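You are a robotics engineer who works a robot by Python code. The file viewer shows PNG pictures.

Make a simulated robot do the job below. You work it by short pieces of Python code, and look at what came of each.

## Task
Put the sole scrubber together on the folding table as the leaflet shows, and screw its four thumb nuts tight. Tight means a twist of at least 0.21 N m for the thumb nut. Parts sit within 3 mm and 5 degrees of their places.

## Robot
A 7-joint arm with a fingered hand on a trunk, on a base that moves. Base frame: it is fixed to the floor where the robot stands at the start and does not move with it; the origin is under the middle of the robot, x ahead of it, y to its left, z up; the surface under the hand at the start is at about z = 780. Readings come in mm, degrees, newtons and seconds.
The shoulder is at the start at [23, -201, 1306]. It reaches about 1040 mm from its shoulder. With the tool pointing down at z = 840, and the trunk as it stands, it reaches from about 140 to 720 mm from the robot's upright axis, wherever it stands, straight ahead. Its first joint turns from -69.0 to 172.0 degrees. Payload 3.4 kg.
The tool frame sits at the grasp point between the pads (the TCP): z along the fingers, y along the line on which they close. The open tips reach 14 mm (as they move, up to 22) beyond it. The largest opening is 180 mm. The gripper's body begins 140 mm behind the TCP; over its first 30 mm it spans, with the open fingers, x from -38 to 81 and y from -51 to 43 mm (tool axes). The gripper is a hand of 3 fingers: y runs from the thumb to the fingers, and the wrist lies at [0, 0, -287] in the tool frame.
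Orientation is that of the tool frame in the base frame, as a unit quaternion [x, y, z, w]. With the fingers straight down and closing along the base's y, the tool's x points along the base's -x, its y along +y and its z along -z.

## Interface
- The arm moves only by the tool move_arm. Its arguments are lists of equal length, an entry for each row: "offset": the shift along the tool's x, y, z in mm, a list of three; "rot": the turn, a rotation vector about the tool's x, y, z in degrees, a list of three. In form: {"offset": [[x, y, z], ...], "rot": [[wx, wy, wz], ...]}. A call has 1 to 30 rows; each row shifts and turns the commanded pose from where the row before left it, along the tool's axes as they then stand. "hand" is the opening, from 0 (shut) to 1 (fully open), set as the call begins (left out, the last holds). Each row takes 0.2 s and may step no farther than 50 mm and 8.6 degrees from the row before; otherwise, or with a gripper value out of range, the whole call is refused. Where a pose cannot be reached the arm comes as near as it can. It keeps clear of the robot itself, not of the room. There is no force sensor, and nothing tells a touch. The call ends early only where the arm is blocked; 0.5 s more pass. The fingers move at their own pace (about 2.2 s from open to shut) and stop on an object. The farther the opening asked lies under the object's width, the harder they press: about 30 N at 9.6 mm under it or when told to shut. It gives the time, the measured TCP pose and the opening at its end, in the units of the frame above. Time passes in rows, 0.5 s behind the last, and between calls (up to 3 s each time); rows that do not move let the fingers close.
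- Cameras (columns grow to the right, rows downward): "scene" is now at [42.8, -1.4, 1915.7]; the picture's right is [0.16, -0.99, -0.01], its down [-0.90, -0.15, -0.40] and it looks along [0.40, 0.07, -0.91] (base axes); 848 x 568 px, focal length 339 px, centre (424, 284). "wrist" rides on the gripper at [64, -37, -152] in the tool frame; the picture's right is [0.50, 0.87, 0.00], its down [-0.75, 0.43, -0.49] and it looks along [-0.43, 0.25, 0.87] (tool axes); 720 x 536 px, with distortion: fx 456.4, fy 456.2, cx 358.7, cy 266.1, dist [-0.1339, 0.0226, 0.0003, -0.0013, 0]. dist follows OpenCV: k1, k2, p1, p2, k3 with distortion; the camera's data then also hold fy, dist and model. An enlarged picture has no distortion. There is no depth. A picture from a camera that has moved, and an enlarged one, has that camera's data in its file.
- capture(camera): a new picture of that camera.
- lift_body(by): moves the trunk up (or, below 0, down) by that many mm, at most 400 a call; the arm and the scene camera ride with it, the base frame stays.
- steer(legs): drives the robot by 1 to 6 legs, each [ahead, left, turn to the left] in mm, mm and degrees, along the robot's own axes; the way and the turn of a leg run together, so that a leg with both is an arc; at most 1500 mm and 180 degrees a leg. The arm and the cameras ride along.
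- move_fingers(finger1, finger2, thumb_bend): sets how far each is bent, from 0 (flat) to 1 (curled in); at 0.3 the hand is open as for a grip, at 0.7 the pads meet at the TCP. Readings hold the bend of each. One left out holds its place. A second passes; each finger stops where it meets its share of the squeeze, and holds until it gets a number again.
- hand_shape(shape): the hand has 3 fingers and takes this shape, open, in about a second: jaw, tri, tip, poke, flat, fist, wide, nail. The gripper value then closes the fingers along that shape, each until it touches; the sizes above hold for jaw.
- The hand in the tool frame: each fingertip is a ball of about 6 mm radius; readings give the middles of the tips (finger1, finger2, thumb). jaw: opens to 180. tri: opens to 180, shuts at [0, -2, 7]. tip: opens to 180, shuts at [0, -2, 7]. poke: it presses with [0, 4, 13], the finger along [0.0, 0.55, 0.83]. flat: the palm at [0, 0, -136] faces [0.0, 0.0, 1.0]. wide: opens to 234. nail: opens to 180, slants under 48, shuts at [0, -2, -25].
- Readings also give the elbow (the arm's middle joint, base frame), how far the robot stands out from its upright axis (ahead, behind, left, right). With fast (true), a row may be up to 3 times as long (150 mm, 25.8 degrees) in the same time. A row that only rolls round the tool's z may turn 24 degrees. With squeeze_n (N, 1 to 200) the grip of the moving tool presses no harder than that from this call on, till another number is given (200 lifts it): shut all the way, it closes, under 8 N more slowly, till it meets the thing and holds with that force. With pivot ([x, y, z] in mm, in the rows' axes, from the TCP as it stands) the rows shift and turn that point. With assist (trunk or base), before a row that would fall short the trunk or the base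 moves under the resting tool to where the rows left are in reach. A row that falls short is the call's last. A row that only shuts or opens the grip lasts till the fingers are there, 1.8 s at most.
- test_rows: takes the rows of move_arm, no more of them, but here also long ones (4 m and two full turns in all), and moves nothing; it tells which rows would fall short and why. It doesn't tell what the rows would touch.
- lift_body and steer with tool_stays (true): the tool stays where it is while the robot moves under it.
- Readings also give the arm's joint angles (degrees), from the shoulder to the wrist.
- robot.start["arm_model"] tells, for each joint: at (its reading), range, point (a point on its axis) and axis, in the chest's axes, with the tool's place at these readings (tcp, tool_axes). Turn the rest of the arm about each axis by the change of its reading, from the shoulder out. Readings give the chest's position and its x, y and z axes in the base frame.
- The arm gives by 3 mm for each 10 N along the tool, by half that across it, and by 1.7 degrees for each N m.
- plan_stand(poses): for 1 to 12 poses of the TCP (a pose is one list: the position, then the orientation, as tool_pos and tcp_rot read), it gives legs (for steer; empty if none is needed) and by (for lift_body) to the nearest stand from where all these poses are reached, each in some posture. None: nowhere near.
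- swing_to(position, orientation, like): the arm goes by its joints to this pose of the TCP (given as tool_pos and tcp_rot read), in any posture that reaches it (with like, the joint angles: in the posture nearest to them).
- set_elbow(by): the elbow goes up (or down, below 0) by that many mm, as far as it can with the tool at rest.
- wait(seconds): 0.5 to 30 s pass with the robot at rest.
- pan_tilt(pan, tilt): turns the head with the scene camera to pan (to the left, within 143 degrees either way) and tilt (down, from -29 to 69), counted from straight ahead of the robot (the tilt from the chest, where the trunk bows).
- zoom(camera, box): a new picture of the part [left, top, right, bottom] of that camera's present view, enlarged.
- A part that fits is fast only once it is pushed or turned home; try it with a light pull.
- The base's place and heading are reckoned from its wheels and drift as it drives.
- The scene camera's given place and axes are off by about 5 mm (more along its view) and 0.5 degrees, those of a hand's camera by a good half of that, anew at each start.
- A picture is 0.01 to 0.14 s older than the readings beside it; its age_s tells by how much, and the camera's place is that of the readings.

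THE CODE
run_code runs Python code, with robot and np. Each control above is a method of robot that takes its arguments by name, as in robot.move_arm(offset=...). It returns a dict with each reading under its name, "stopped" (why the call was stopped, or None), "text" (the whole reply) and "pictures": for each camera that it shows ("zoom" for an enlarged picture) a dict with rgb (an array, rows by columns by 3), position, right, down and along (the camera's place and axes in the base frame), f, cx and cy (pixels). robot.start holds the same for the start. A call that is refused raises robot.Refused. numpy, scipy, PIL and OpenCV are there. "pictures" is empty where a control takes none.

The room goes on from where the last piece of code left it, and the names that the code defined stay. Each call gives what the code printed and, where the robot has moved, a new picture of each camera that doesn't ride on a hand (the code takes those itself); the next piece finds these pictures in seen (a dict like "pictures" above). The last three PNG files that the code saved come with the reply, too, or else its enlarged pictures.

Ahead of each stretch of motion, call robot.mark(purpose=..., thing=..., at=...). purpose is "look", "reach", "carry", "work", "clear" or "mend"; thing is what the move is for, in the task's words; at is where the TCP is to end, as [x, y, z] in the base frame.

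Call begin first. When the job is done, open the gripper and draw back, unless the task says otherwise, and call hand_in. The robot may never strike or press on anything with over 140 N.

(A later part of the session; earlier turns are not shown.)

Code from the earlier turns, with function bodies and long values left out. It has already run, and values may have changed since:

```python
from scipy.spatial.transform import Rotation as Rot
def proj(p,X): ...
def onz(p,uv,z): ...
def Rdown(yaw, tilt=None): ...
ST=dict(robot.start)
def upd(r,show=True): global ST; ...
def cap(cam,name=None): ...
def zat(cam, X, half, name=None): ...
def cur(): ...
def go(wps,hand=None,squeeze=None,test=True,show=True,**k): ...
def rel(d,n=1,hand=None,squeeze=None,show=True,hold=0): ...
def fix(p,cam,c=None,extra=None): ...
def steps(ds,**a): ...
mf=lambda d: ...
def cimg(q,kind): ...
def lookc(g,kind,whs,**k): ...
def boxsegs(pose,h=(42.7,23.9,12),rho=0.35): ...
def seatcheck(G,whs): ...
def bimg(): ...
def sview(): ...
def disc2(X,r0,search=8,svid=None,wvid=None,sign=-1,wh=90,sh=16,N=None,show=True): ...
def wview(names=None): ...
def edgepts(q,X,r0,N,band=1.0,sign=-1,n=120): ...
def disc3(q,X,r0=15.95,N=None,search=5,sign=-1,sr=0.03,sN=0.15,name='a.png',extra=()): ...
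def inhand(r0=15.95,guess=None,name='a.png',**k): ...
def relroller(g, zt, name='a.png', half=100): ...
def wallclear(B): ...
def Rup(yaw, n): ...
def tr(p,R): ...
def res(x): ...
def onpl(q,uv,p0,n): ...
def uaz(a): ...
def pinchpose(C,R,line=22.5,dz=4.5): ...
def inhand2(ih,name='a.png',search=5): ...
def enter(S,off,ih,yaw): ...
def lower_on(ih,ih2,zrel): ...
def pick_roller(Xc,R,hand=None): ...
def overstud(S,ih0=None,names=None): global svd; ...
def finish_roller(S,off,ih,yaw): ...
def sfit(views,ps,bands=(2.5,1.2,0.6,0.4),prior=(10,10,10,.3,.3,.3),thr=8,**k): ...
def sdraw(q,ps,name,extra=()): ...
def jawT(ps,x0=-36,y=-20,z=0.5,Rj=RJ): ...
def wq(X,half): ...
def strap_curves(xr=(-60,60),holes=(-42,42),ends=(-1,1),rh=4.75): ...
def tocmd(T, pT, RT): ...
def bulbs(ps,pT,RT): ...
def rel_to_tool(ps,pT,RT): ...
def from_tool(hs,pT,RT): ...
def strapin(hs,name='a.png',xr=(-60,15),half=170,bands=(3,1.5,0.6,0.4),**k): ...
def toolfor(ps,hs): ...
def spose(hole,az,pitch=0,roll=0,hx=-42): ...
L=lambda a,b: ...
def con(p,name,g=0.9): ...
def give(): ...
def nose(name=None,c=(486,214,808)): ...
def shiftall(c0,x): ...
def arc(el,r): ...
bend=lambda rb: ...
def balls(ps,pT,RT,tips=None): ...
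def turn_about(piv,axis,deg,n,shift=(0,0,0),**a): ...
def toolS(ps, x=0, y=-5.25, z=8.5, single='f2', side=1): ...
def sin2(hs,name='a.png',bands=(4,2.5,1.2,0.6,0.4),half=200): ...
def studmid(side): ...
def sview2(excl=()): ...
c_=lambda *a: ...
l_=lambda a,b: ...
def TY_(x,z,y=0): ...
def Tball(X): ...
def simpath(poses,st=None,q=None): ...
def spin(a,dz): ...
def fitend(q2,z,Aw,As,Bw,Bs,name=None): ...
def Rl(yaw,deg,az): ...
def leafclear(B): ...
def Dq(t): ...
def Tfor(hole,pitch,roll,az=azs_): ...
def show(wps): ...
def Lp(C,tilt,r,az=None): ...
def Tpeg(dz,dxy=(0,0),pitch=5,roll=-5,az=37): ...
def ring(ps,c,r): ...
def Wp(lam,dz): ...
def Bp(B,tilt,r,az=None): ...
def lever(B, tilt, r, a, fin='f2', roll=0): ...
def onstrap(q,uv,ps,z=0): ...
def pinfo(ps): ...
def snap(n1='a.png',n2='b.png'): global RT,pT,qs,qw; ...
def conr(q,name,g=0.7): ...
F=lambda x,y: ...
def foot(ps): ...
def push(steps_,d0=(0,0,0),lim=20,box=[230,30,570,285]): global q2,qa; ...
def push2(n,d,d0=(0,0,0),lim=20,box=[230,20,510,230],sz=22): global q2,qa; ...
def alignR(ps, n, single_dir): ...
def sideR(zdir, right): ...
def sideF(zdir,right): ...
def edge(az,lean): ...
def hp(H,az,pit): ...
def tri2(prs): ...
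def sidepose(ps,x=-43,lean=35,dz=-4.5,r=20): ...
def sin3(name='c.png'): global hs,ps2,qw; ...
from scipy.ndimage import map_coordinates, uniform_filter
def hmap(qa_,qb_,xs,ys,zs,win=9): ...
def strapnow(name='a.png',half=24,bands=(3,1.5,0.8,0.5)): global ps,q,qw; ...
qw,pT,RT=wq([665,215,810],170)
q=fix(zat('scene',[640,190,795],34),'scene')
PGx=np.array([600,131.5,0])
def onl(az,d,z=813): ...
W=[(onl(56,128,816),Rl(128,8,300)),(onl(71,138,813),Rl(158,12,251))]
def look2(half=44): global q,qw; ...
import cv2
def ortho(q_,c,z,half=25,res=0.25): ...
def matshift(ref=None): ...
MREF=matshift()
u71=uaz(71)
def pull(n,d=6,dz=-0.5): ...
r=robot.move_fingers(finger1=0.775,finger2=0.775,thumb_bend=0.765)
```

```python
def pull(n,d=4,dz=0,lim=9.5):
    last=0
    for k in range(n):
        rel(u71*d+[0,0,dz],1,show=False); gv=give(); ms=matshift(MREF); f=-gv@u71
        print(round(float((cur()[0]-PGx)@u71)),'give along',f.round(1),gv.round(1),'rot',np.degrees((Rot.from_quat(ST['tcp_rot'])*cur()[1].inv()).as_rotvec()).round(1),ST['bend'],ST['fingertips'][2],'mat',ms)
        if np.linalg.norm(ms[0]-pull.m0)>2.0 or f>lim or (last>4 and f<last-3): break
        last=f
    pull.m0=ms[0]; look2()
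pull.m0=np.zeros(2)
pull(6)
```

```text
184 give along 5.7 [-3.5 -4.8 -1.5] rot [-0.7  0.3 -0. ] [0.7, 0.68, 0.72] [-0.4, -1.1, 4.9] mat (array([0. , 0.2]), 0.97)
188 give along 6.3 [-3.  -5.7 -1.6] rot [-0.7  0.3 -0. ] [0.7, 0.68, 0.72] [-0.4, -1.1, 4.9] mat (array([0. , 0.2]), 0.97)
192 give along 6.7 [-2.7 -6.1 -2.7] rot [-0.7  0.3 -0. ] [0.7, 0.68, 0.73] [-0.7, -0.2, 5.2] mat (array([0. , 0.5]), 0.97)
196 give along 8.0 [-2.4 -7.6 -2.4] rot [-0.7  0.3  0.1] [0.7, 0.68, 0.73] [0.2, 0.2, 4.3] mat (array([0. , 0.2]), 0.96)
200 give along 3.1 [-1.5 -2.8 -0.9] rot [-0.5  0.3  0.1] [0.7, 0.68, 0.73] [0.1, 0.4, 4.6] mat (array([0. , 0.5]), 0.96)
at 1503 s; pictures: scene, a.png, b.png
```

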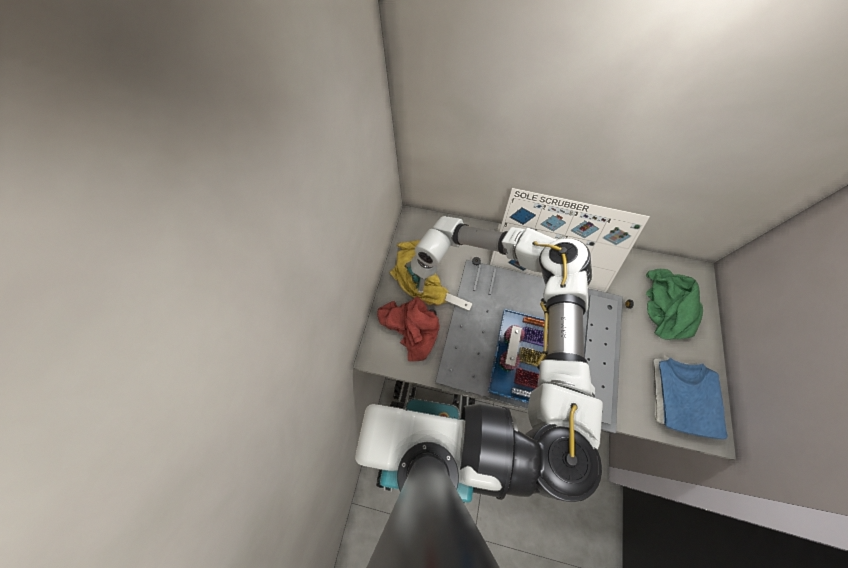

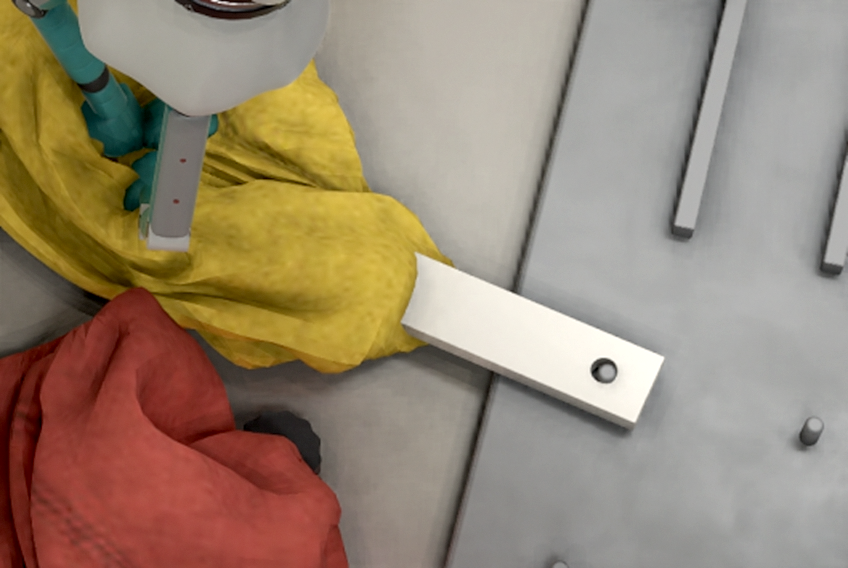

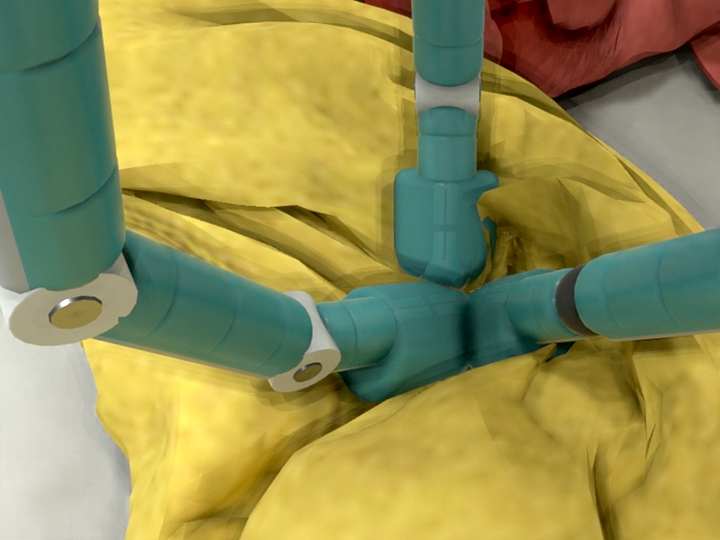

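```python
pull(8,d=5)
```

```text
205 give along 1.7 [-0.5 -1.6 -0.1] rot [ 0.1  0.1 -0.1] [0.71, 0.72, 0.72] [0.2, -3.1, 4.9] mat (array([0. , 0.2]), 0.95)
210 give along -1.2 [-0.6  1.4 -1.1] rot [ 0.1  0.1 -0.1] [0.71, 0.72, 0.72] [0.2, -3.1, 4.9] mat (array([0. , 0.5]), 0.95)
215 give along 0.7 [ 0.5 -0.9 -1.3] rot [ 0.1  0.1 -0.1] [0.71, 0.72, 0.72] [0.2, -3.1, 4.9] mat (array([0. , 0.5]), 0.94)
220 give along -0.1 [-0.3  0.2  0.1] rot [ 0.1  0.1 -0.1] [0.71, 0.72, 0.72] [0.2, -3.1, 4.9] mat (array([0. , 0.5]), 0.92)
225 give along -0.3 [-1.1  0.7 -0. ] rot [ 0.1  0.1 -0.1] [0.71, 0.72, 0.72] [0.2, -3.1, 4.9] mat (array([0. , 0.5]), 0.92)
230 give along -0.6 [-0.6  0.8  0.6] rot [ 0.1  0.1 -0.1] [0.71, 0.72, 0.72] [0.2, -3.1, 4.9] mat (array([0.2, 0.5]), 0.92)
235 give along -0.2 [-1.1  0.6  1.7] rot [ 0.1  0.1 -0.1] [0.71, 0.72, 0.72] [0.2, -3.1, 4.9] mat (array([0. , 0.2]), 0.92)
240 give along -0.1 [-0.9  0.4  1. ] rot [-0.   0.1 -0.1] [0.71, 0.72, 0.73] [0.2, -3.1, 4.9] mat (array([0. , 0.5]), 0.92)
at 1518 s; pictures: scene, a.png, b.png
```

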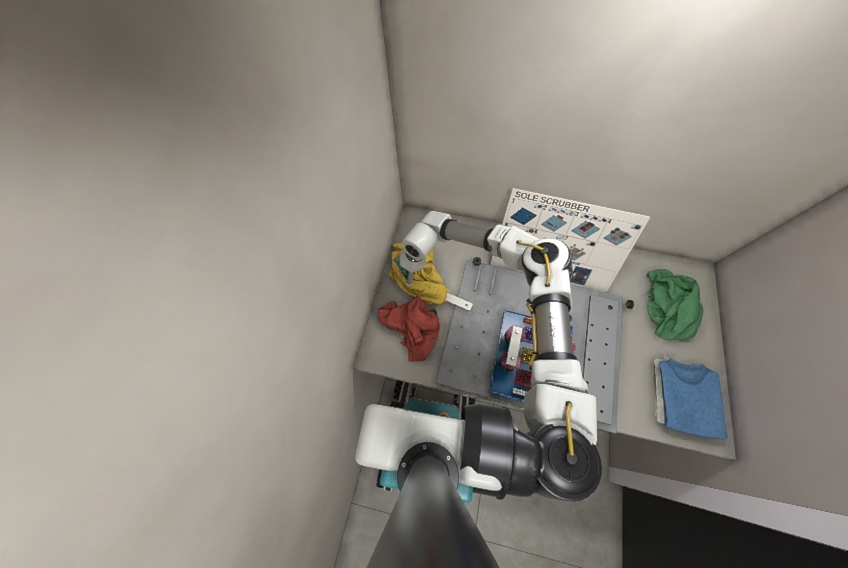

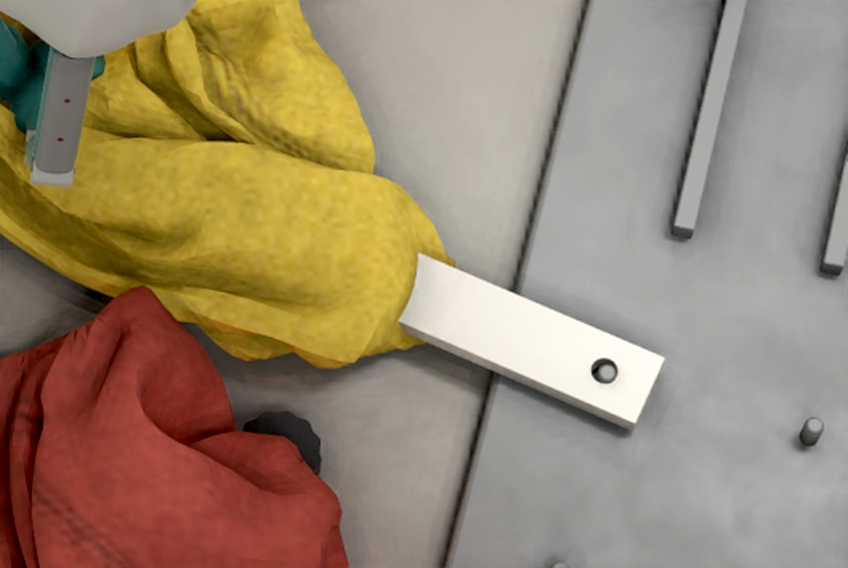

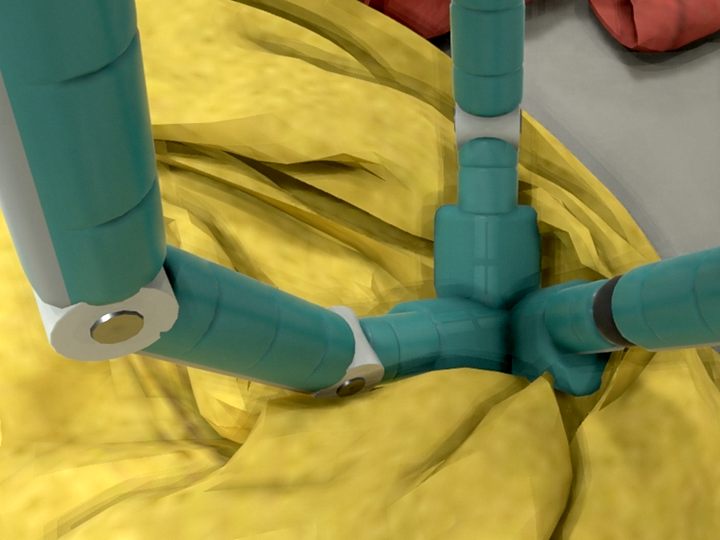

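```python
robot.mark(purpose='mend',thing='yellow shirt hem on the second strap',at=[650,265,870])
W=[(cur()[0]+[-2,-8,45],cur()[1]),(np.array([660,280,880.]),Rdown(140))]
go(W,v=25,w=6,blend=15)
r=robot.move_fingers(finger1=0.57,finger2=0.57,thumb_bend=0.57); upd(r,False)
q=fix(zat('scene',onl(71,110,800),44),'scene'); con(q,'a.png',0.8)
qw,pT,RT=wq(onl(71,115,800),150); conr(qw,'b.png',0.8); qwA=qw
```

```text
t 1520.2 stop None pos [660.6, 280.4, 879.5] yaw/tilt (140.01, [-0.08, -0.22, -0.0]) gap 0.1 bend [0.71, 0.72, 0.72] 
  tips [[5.4, 0.9, 2.6], [0.3, 5.8, 1.1], [0.2, -3.1, 4.9]] 
  q [94.3, 8.0, -116.2, 77.2, -80.6, 65.9, 16.8] elb [559.1, -28.9, 1311.3] base [145.9, 193.8, 0.4] chest [156.3, 191.6, 1299.8]
  cmd [660. 280. 880.] (140.0, [0.0, 0.0, 0.0]) meas-cmd [ 0.6  0.4 -0.5] [-0.08 -0.22  0.01]
at 1521 s; pictures: scene, a.png, b.png
```

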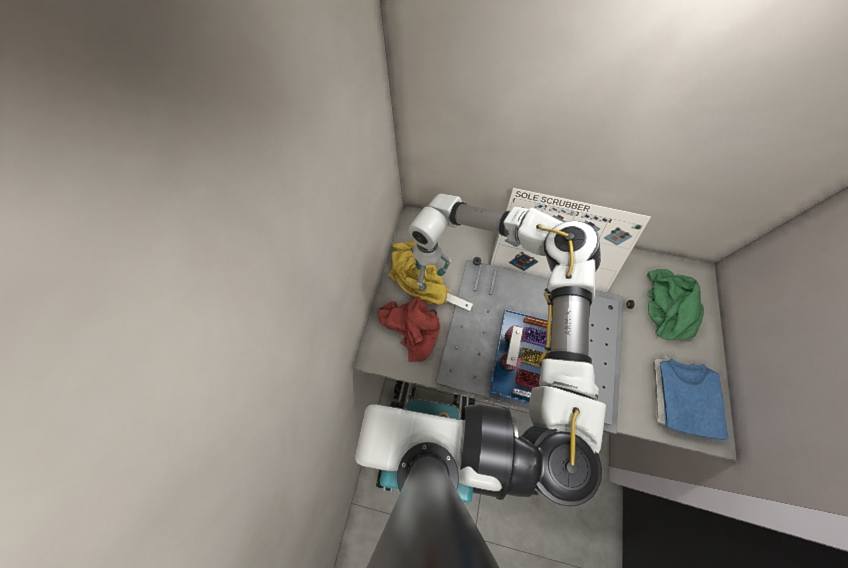

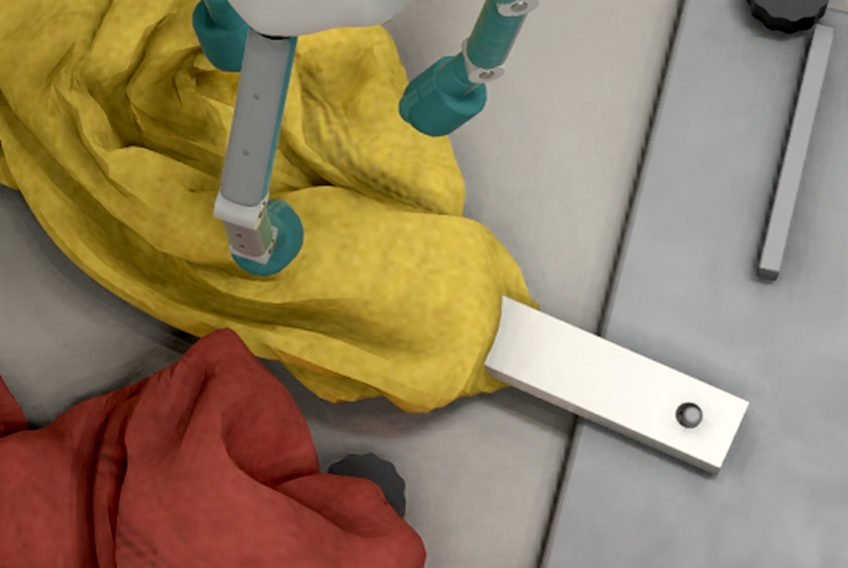

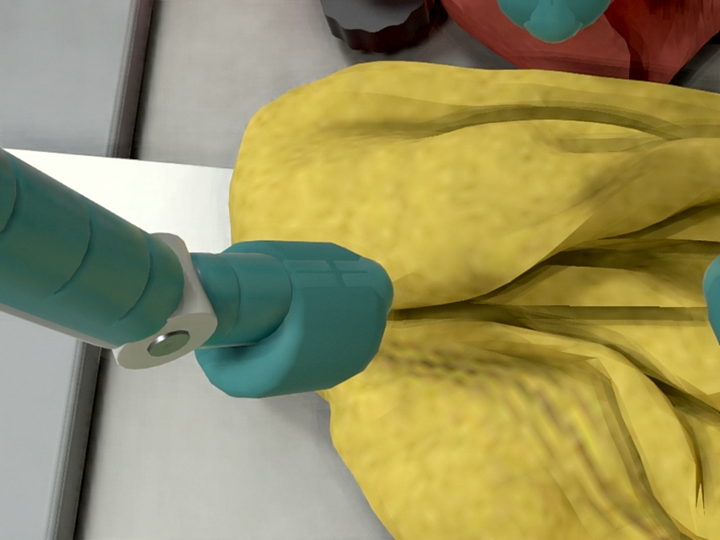

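```python
qwB,pT,RT=wq(onl(71,160,810),170); conr(qwB,'b.png',0.8)
q=fix(zat('scene',onl(71,150,810),34),'scene'); con(q,'a.png',0.8)
xs=np.arange(590,730,1.);ys=np.arange(220,360,1.);Z,Sc=hmap(q,qwB,xs,ys,np.arange(777,850,1.),19)
print('   ',ys[5::10])
for i in range(5,len(xs),10): print(xs[i],np.where(Sc[i,5::10]>0.6,Z[i,5::10],0).astype(int))
for uv in [(400,315),(500,312),(600,315),(700,315),(600,260),(600,380),(500,370)]: print(uv,onz(qwA,F(*uv),805).round(0),onz(qwA,F(*uv),820).round(0))
```

```text
[225. 235. 245. 255. 265. 275. 285. 295. 305. 315. 325. 335. 345. 355.]
595.0 [844 783 783 812 811 810 807 809 809 821 821 794 791 792]
605.0 [811 811 835 836 838 790 789 824   0 801 801 800   0 835]
615.0 [817 811 810 843 840 812 777   0   0   0 785 785 784 783]
625.0 [820 820 821 821 820   0   0 801 849 832   0   0 805 783]
635.0 [  0   0   0 823 826 835   0 782   0   0   0   0 812 777]
645.0 [840   0   0 825 827 843   0   0   0   0 826 825 827   0]
655.0 [  0   0   0 822 824 828   0   0   0   0   0 832 833   0]
665.0 [0 0 0 0 0 0 0 0 0 0 0 0 0 0]
675.0 [802   0 807 809 811 816   0   0   0 808 849   0   0   0]
685.0 [809   0   0   0 809   0   0   0   0   0 808 849 847 839]
695.0 [789   0 799   0 808 809   0   0   0   0   0 837 837 840]
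705.0 [790   0   0 787 810 807   0   0   0   0   0   0 839 839]
715.0 [790   0 849   0 802 807 800   0   0 842   0   0 840 828]
725.0 [780   0 849 777   0   0   0   0   0   0 830   0   0   0]
(400, 315) [654. 246. 805.] [659. 248. 820.]
(500, 312) [658. 268. 805.] [663. 269. 820.]
(600, 315) [662. 291. 805.] [667. 290. 820.]
(700, 315) [666. 313. 805.] [671. 311. 820.]
(600, 260) [649. 293. 805.] [655. 292. 820.]
(600, 380) [677. 288. 805.] [681. 287. 820.]
(500, 370) [671. 266. 805.] [675. 267. 820.]
at 1521 s; pictures: b.png, a.png
```

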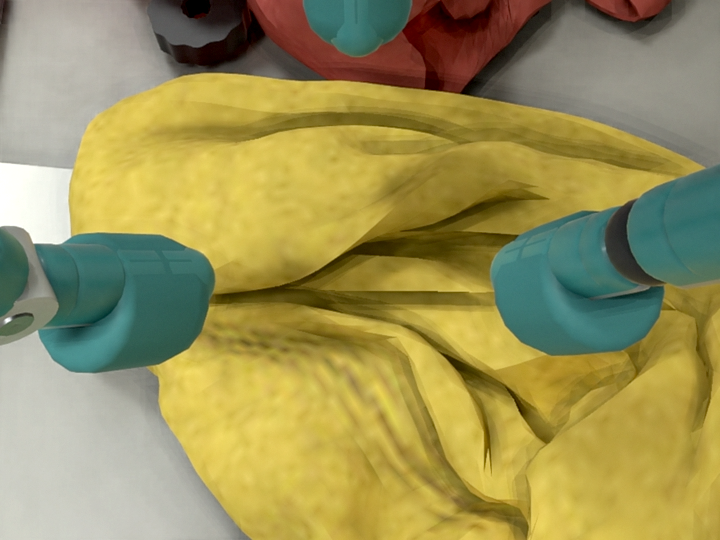

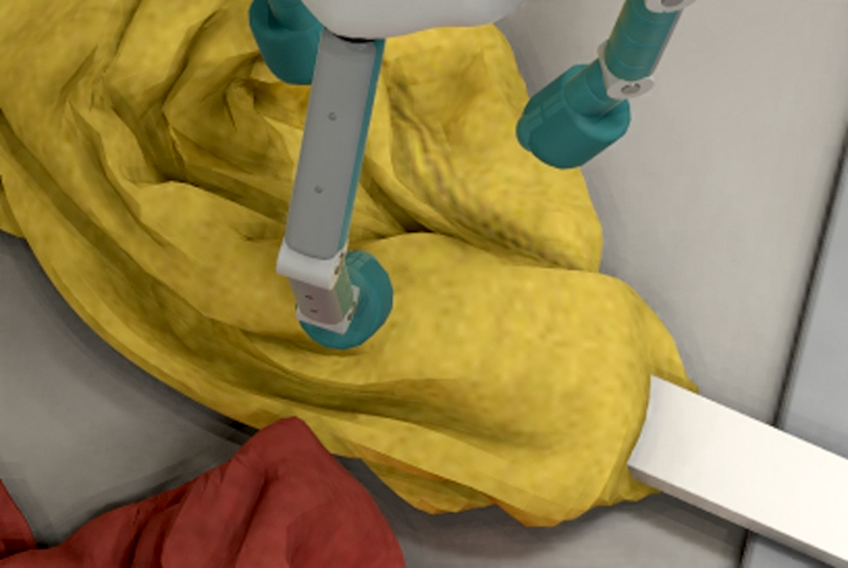

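```python
go([(np.array([662,284,845.]),Rdown(158)),(np.array([662,284,806.]),Rdown(158))],v=20,w=6,blend=10)
look2()
```

```text
t 1523.3 stop None pos [661.2, 286.1, 805.4] yaw/tilt (157.85, [0.16, 0.2, 0.0]) gap 50.0 bend [0.56, 0.56, 0.56] 
  tips [[32.9, 19.7, 6.7], [-33.2, 17.8, 7.0], [0.0, -37.3, 7.1]] 
  q [86.7, 5.5, -117.6, 70.5, -84.2, 62.4, -2.9] elb [553.2, -14.4, 1256.9] base [145.9, 193.8, 0.4] chest [156.1, 191.7, 1299.8]
  cmd [662. 284. 806.] (158.0, [0.0, 0.0, 0.0]) meas-cmd [-0.8  2.1 -0.6] [ 0.16  0.2  -0.15]
at 1523 s; pictures: scene, a.png, b.png
```

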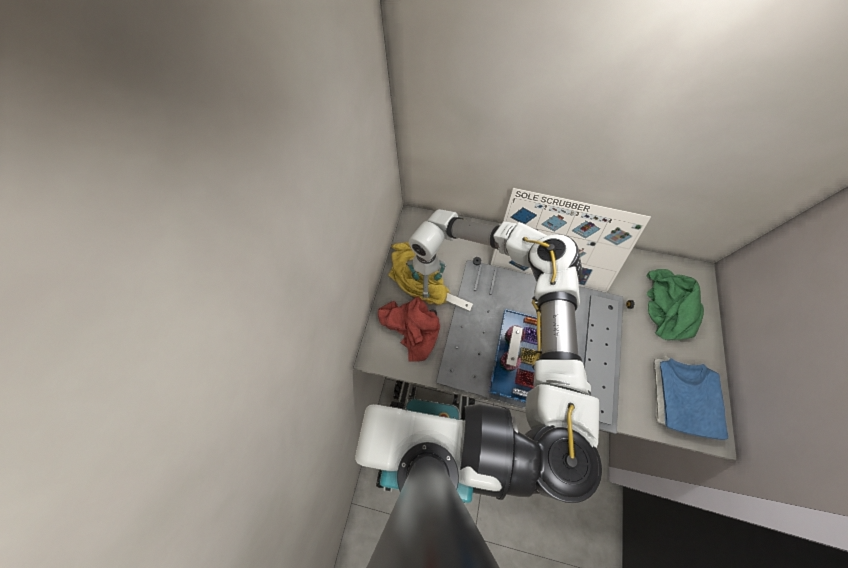

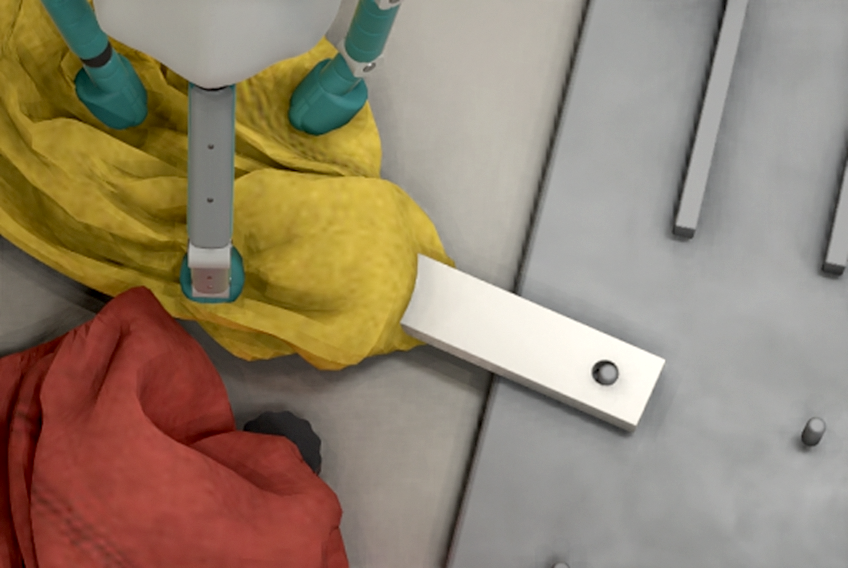

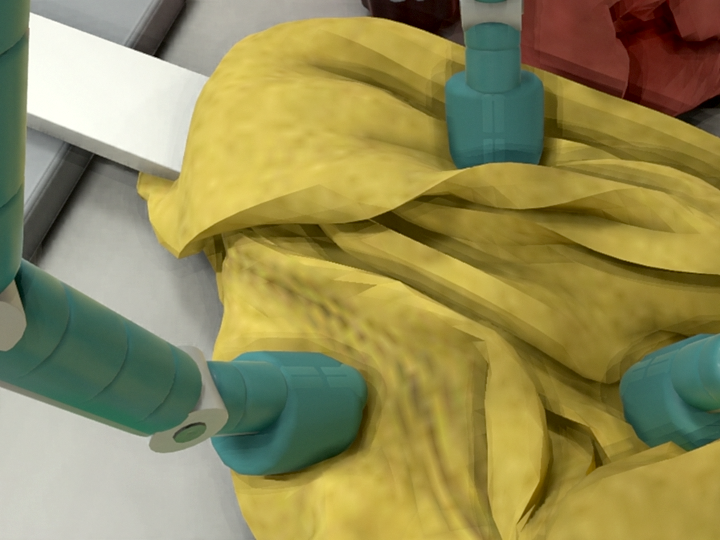

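```python
rel([0,0,-7],2)
r=robot.move_fingers(finger1=0.775,finger2=0.775,thumb_bend=0.765); upd(r,False)
rel([0,0,0],3)
look2()
```

```text
t 1524.0 stop None pos [661.9, 286.0, 801.2] yaw/tilt (157.85, [0.23, -0.04, 0.0]) gap 50.0 bend [0.56, 0.56, 0.56] 
  tips [[31.8, 18.7, 7.7], [-33.2, 17.8, 7.0], [0.0, -37.3, 7.1]] 
  q [86.2, 5.5, -117.7, 70.2, -84.5, 61.9, -3.0] elb [554.2, -11.3, 1251.5] base [145.9, 193.8, 0.4] chest [154.0, 191.6, 1299.0]
  cmd [662. 284. 799.] (158.0, [0.0, 0.0, 0.0]) meas-cmd [-0.1  2.   2.2] [ 0.23 -0.04 -0.15]
t 1526.2 stop None pos [661.0, 285.1, 800.9] yaw/tilt (157.85, [0.11, -0.02, 0.0]) gap 4.0 bend [0.68, 0.67, 0.68] 
  tips [[10.8, 7.4, 2.9], [-12.1, 8.0, 2.6], [0.1, -7.7, 5.5]] 
  q [86.1, 5.5, -117.7, 70.1, -84.5, 61.9, -3.0] elb [554.2, -11.3, 1251.5] base [145.9, 193.8, 0.4] chest [154.1, 191.5, 1298.9]
  cmd [662. 284. 799.] (158.0, [0.0, 0.0, 0.0]) meas-cmd [-1.   1.1  1.9] [ 0.11 -0.02 -0.15]
at 1528 s; pictures: scene, a.png, b.png
```

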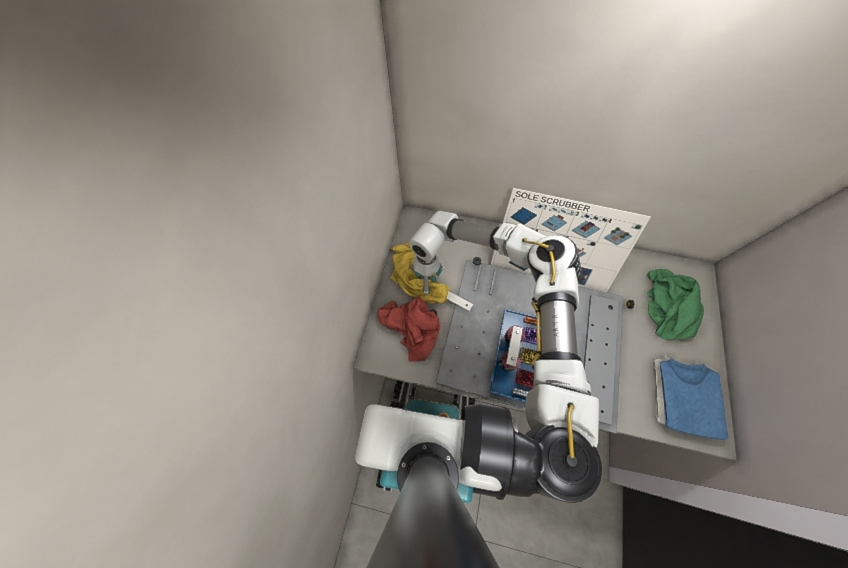

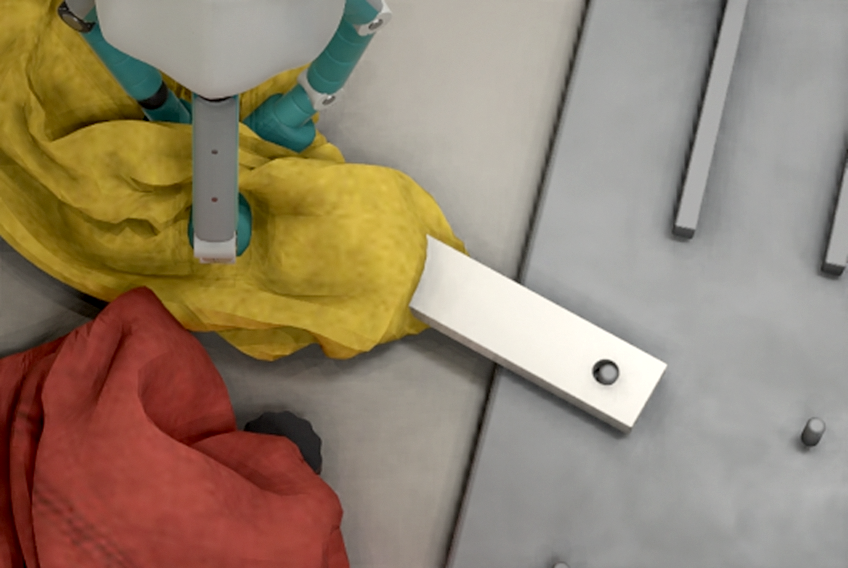

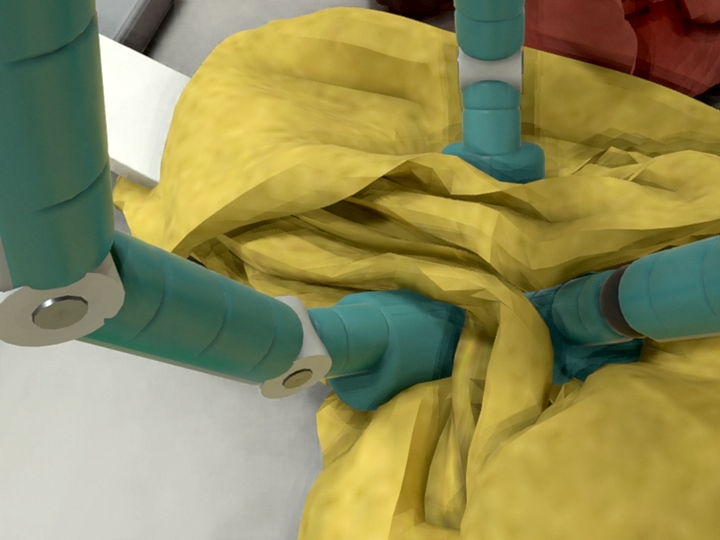

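```python
robot.mark(purpose='mend',thing='yellow shirt pulled off the second strap',at=[672,350,812])
W=[(onl(70,166,808),Rl(159,10,251)),(onl(71,172,812),Rl(161,30,251))]
simpath(W)
go(W,v=10,w=6,blend=8)
pull(10,d=5,lim=11)
```

```text
[657. 287. 808.] (159.0, [9.46, -3.26, 0.0]) [  86.   14. -117.   80.  -89.   52.   -2.] 0.0 {'right': (599, 'elbow'), 'left': (148, 'hand'), 'far': (225, 'wrist'), 'table': (142, 'hand')}
[656. 294. 812.] (161.0, [28.37, -9.77, 0.0]) [  82.   26. -115.   90.  -96.   32.   -5.] 0.0 {'right': (516, 'elbow'), 'left': (193, 'hand'), 'far': (243, 'cam'), 'table': (127, 'hand')}
t 1530.3 stop None pos [655.1, 292.3, 812.5] yaw/tilt (160.72, [27.82, -9.77, 0.0]) gap 3.3 bend [0.68, 0.67, 0.69] 
  tips [[10.5, 8.4, 3.0], [-12.1, 8.0, 2.6], [-0.5, -5.7, 7.7]] 
  q [81.8, 24.8, -114.6, 89.7, -97.9, 32.5, -2.4] elb [528.0, -139.5, 1232.8] base [145.9, 193.8, 0.4] chest [154.6, 187.9, 1303.4]
  cmd [656.   294.13 812.  ] (161.0, [28.37, -9.77, 0.0]) meas-cmd [-0.9  -1.83  0.5 ] [-0.5   0.13 -0.29]
177 give along 1.9 [-1.2 -1.6 -0.4] rot [-0.4  0.2 -0.3] [0.68, 0.67, 0.7] [-0.5, -5.7, 7.7] mat (array([0.2, 0.2]), 0.91)
182 give along 5.4 [-1.4 -5.3 -1.4] rot [-0.7  0.2 -0.3] [0.68, 0.67, 0.71] [-0.5, -4.9, 7.4] mat (array([0. , 0.2]), 0.92)
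187 give along 6.5 [-3.  -5.8 -1.3] rot [-0.8  0.4 -0.2] [0.67, 0.67, 0.71] [0.0, -4.5, 6.0] mat (array([0.2, 0.2]), 0.93)
192 give along 7.7 [-1.6 -7.6 -1.8] rot [-0.9  0.4 -0.2] [0.67, 0.66, 0.71] [-0.2, -2.8, 5.8] mat (array([0. , 0.2]), 0.93)
197 give along 8.3 [-3.2 -7.7 -2.3] rot [-0.9  0.4 -0.1] [0.67, 0.66, 0.72] [0.5, -2.1, 6.0] mat (array([0.5, 1.8]), 0.94)
202 give along 2.0 [-1.4 -1.7 -2. ] rot [-0.7  0.2 -0. ] [0.67, 0.66, 0.72] [0.5, -2.1, 6.0] mat (array([ 3.8, 15. ]), 0.93)
at 1538 s; pictures: scene, a.png, b.png
```

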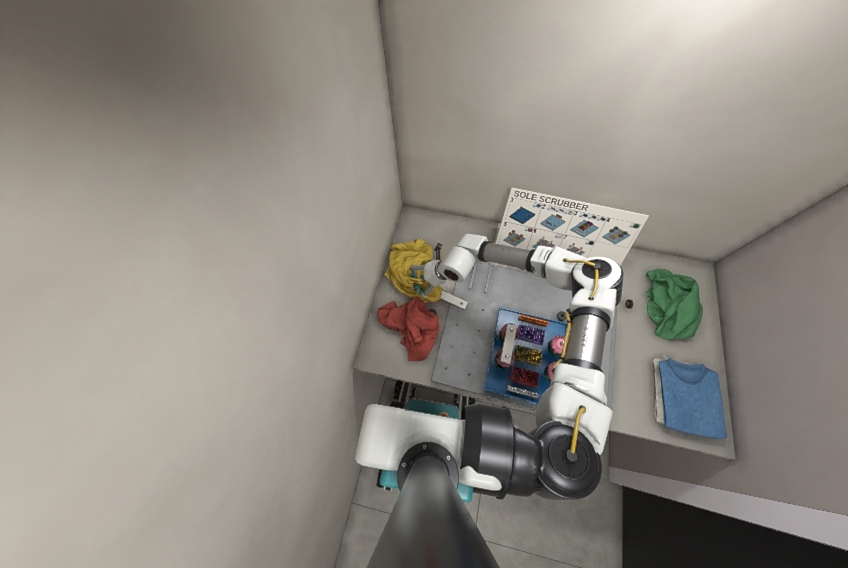

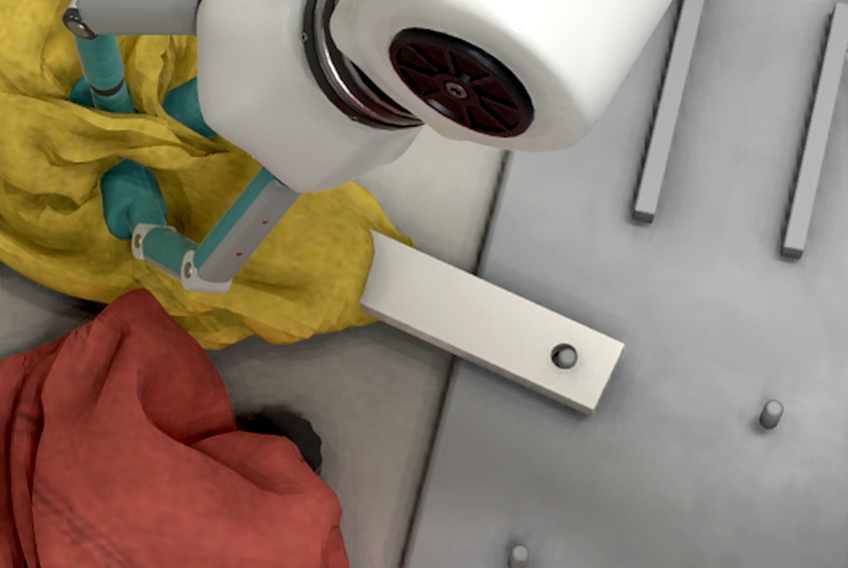

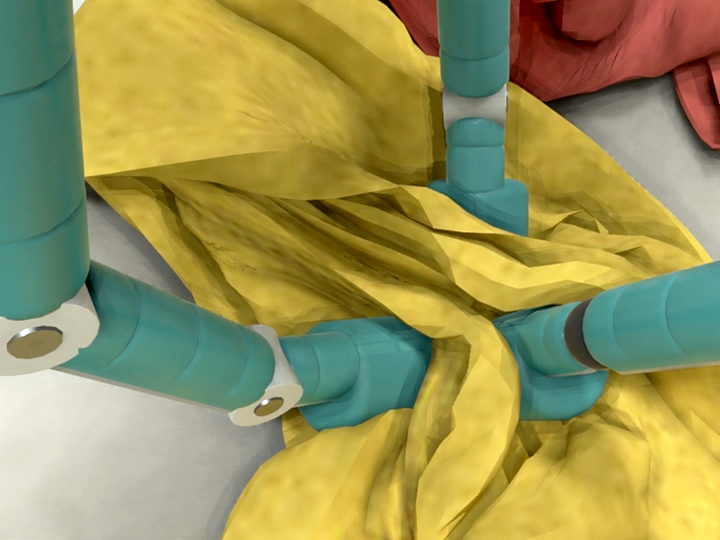

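```python
q=fix(zat('scene',[490,-60,820],70),'scene'); con(q,'a.png',0.8)
q2=fix(zat('scene',[740,60,800],70),'scene'); con(q2,'b.png',0.8)
print(ST['joint angles']); print(robot.start['arm_model'].keys() if hasattr(robot.start['arm_model'],'keys') else '')
```

```text
[81.0, 20.7, -113.5, 85.6, -96.8, 33.7, -2.6]
dict_keys(['at', 'range', 'point', 'axis', 'slides', 'tcp', 'tool_axes'])
at 1538 s; pictures: a.png, b.png
```

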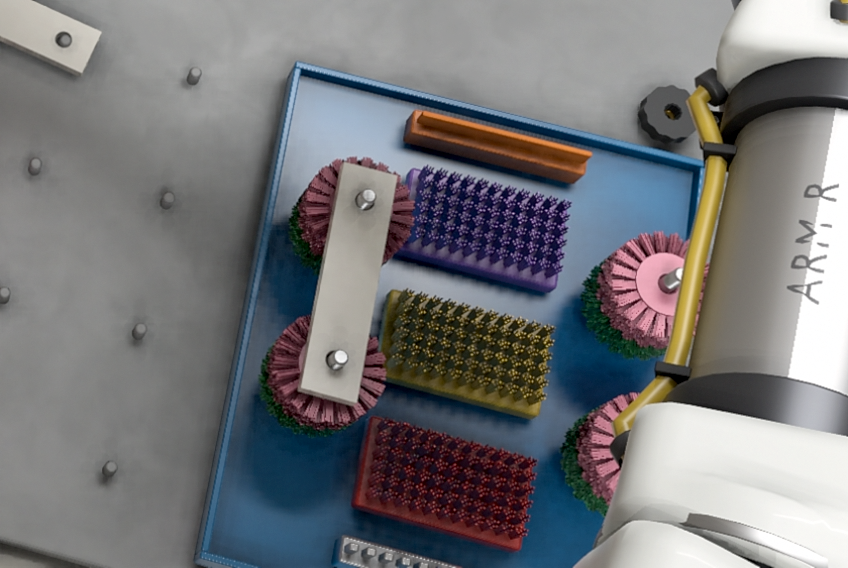

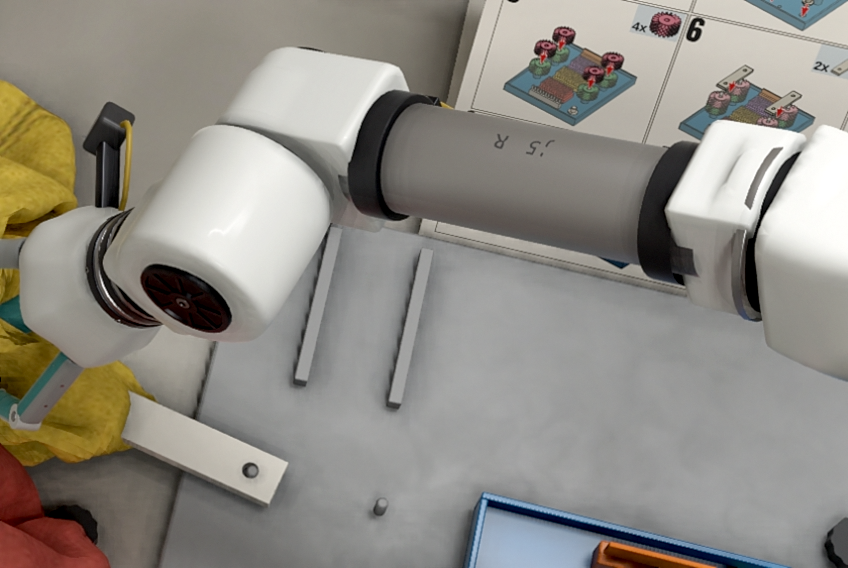

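```python
PGx=np.array([603.8,146.5,0]); d0=float((cur()[0]-PGx)@u71); print(d0)
go([(onl(75,d0-30,811),Rl(165,30,255))],v=10,w=5)
look2()
```

```text
186.58006237907315
t 1540.1 stop None pos [644.0, 298.9, 808.5] yaw/tilt (165.0, [29.26, -7.83, 0.0]) gap 1.7 bend [0.68, 0.67, 0.71] 
  tips [[10.3, 8.1, 3.1], [-12.9, 6.3, 4.5], [-0.2, -5.3, 6.2]] 
  q [81.2, 25.2, -114.8, 89.9, -94.7, 31.6, -9.3] elb [525.7, -144.7, 1228.3] base [145.9, 193.8, 0.4] chest [155.3, 190.9, 1302.5]
  cmd [644.33 297.74 811.  ] (165.0, [28.98, -7.76, 0.0]) meas-cmd [-0.33  1.16 -2.5 ] [ 0.28 -0.06  0.  ]
at 1541 s; pictures: scene, a.png, b.png
```

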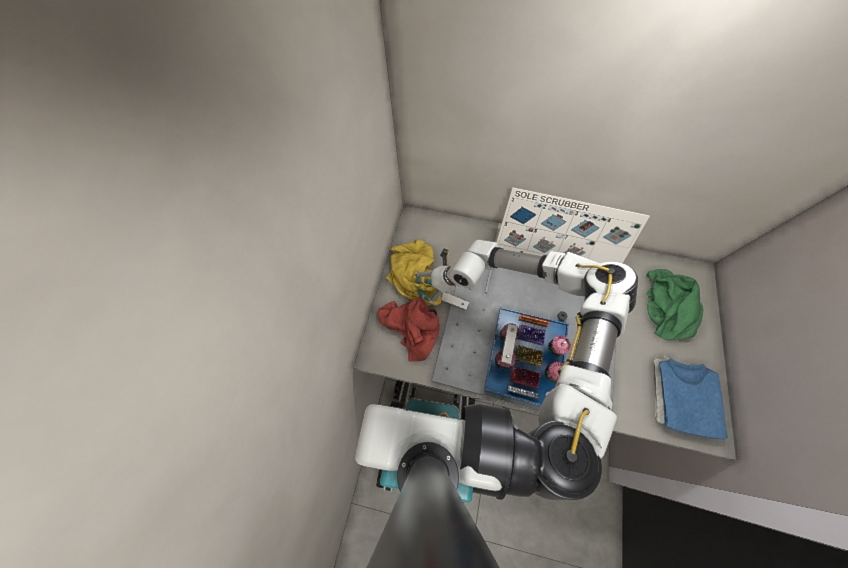

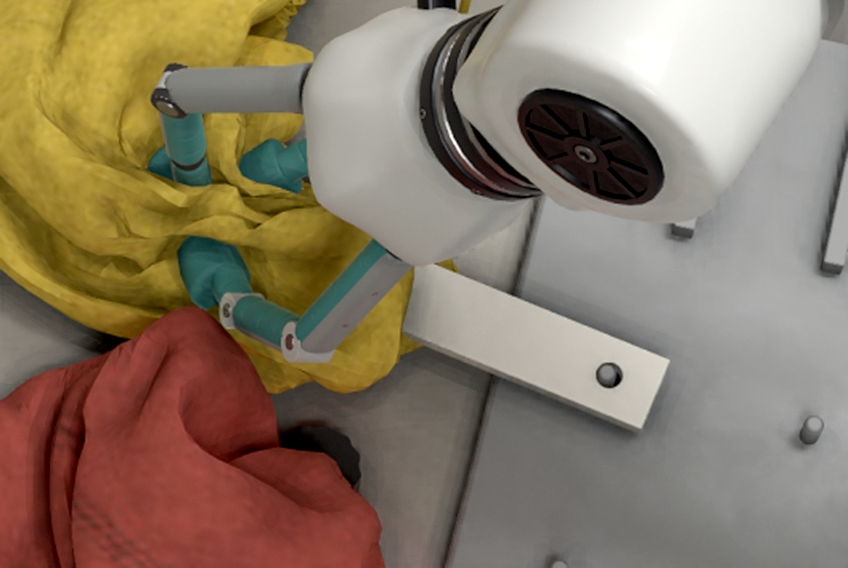

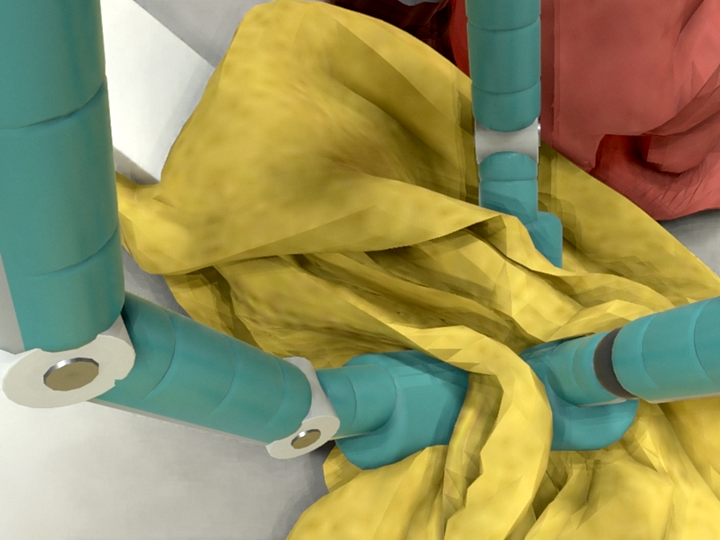

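```python
robot.mark(purpose='mend',thing='yellow shirt tugged off the second strap',at=[667,383,811])
try:
    steps([uaz(75)*88,[0,0,0]],fast=True)
except RuntimeError as e: print(e)
print('mat',matshift(MREF))
q=fix(zat('scene',[630,230,800],60),'scene'); con(q,'a.png',0.8)
conr(cap('wrist'),'b.png',0.8)
```

```text
t 1542.3 stop None pos [666.0, 385.2, 810.3] yaw/tilt (165.01, [28.7, -7.63, 0.0]) gap 0.0 bend [0.67, 0.66, 0.73] 
  tips [[9.2, 13.0, 4.0], [-15.6, 6.7, 3.2], [0.7, 1.6, 3.9]] 
  q [79.1, 13.1, -111.4, 78.2, -92.1, 35.1, -9.2] elb [542.9, -62.8, 1212.6] base [147.1, 195.4, 0.3] chest [154.5, 191.5, 1301.2]
  cmd [667.1  382.75 811.  ] (165.0, [28.98, -7.76, 0.0]) meas-cmd [-1.1   2.45 -0.7 ] [-0.28  0.12  0.03]
mat (array([ 5. , -8.2]), 0.97)
at 1544 s; pictures: scene, a.png, b.png
```

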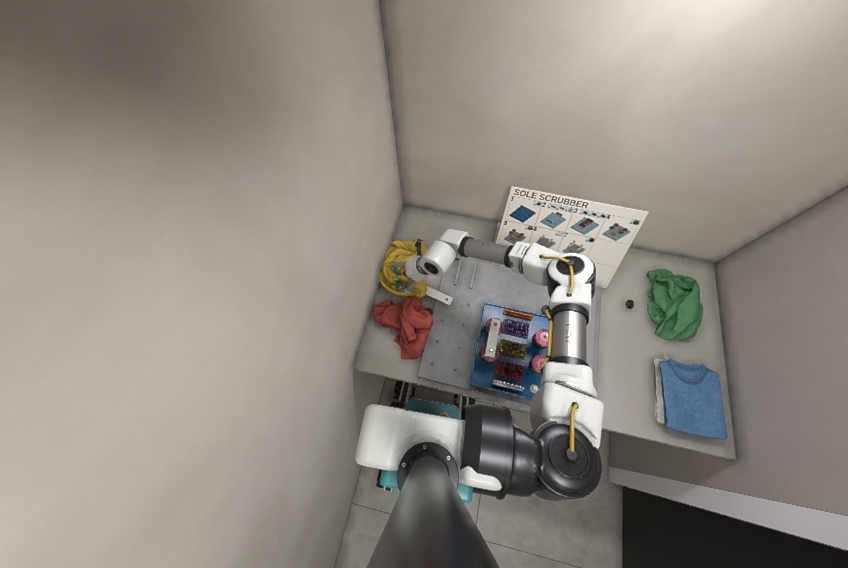

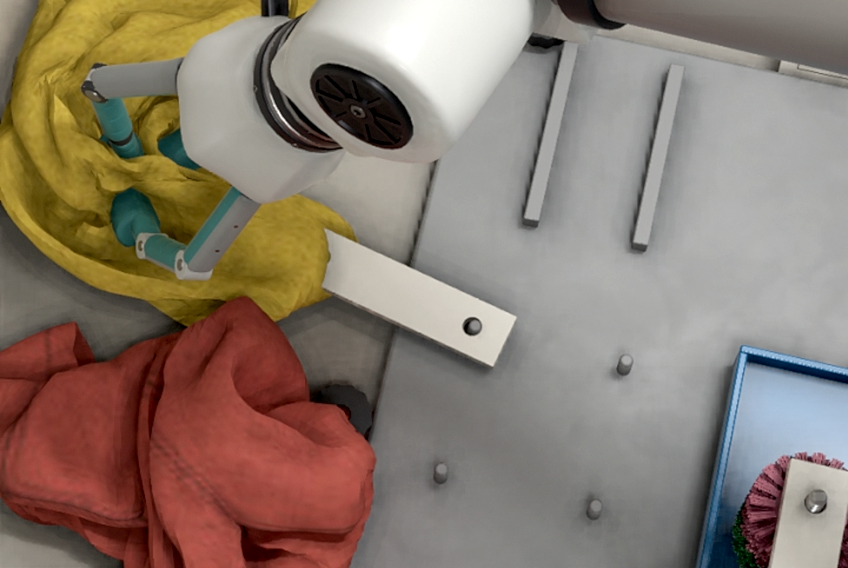

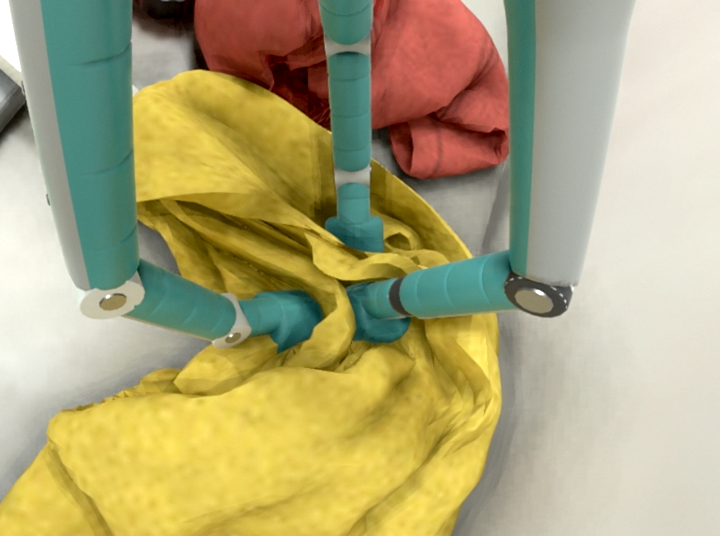

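```python
q=fix(zat('scene',[630,230,800],60),'scene')
for nm,uv,z in [('peg in hole',(473,323),803.5),('p21',(626,361),803.5),('p10',(440,469),803.5),('p11',(595,505),803.5),('stFL',(818,497),908.4),('nut',(345,402),797)]: print(nm,onz(q,uv,z).round(1))
H=onz(q,(472,327),797.5)
ps=spose(H,72,0,0); strapnow(); print(ps[0])
sdraw(qw,ps,'b.png')
```

```text
peg in hole [612.1 202.8 803.5]
p21 [604.6 125.6 803.5]
p10 [534.8 207.8 803.5]
p11 [529.2 131.7 803.5]
stFL [516.5  42.7 908.4]
nut [563.2 259.1 797. ]
strap [625.35 243.32 796.05] yaw/pitch/roll [72.9 -0.5 -9.4] n [91, 8] med 0.15
hole [613.02 203.17 795.71] far [642.95 300.68 796.55]
[625.35 243.32 796.05]
at 1544 s; pictures: a.png, b.png
```

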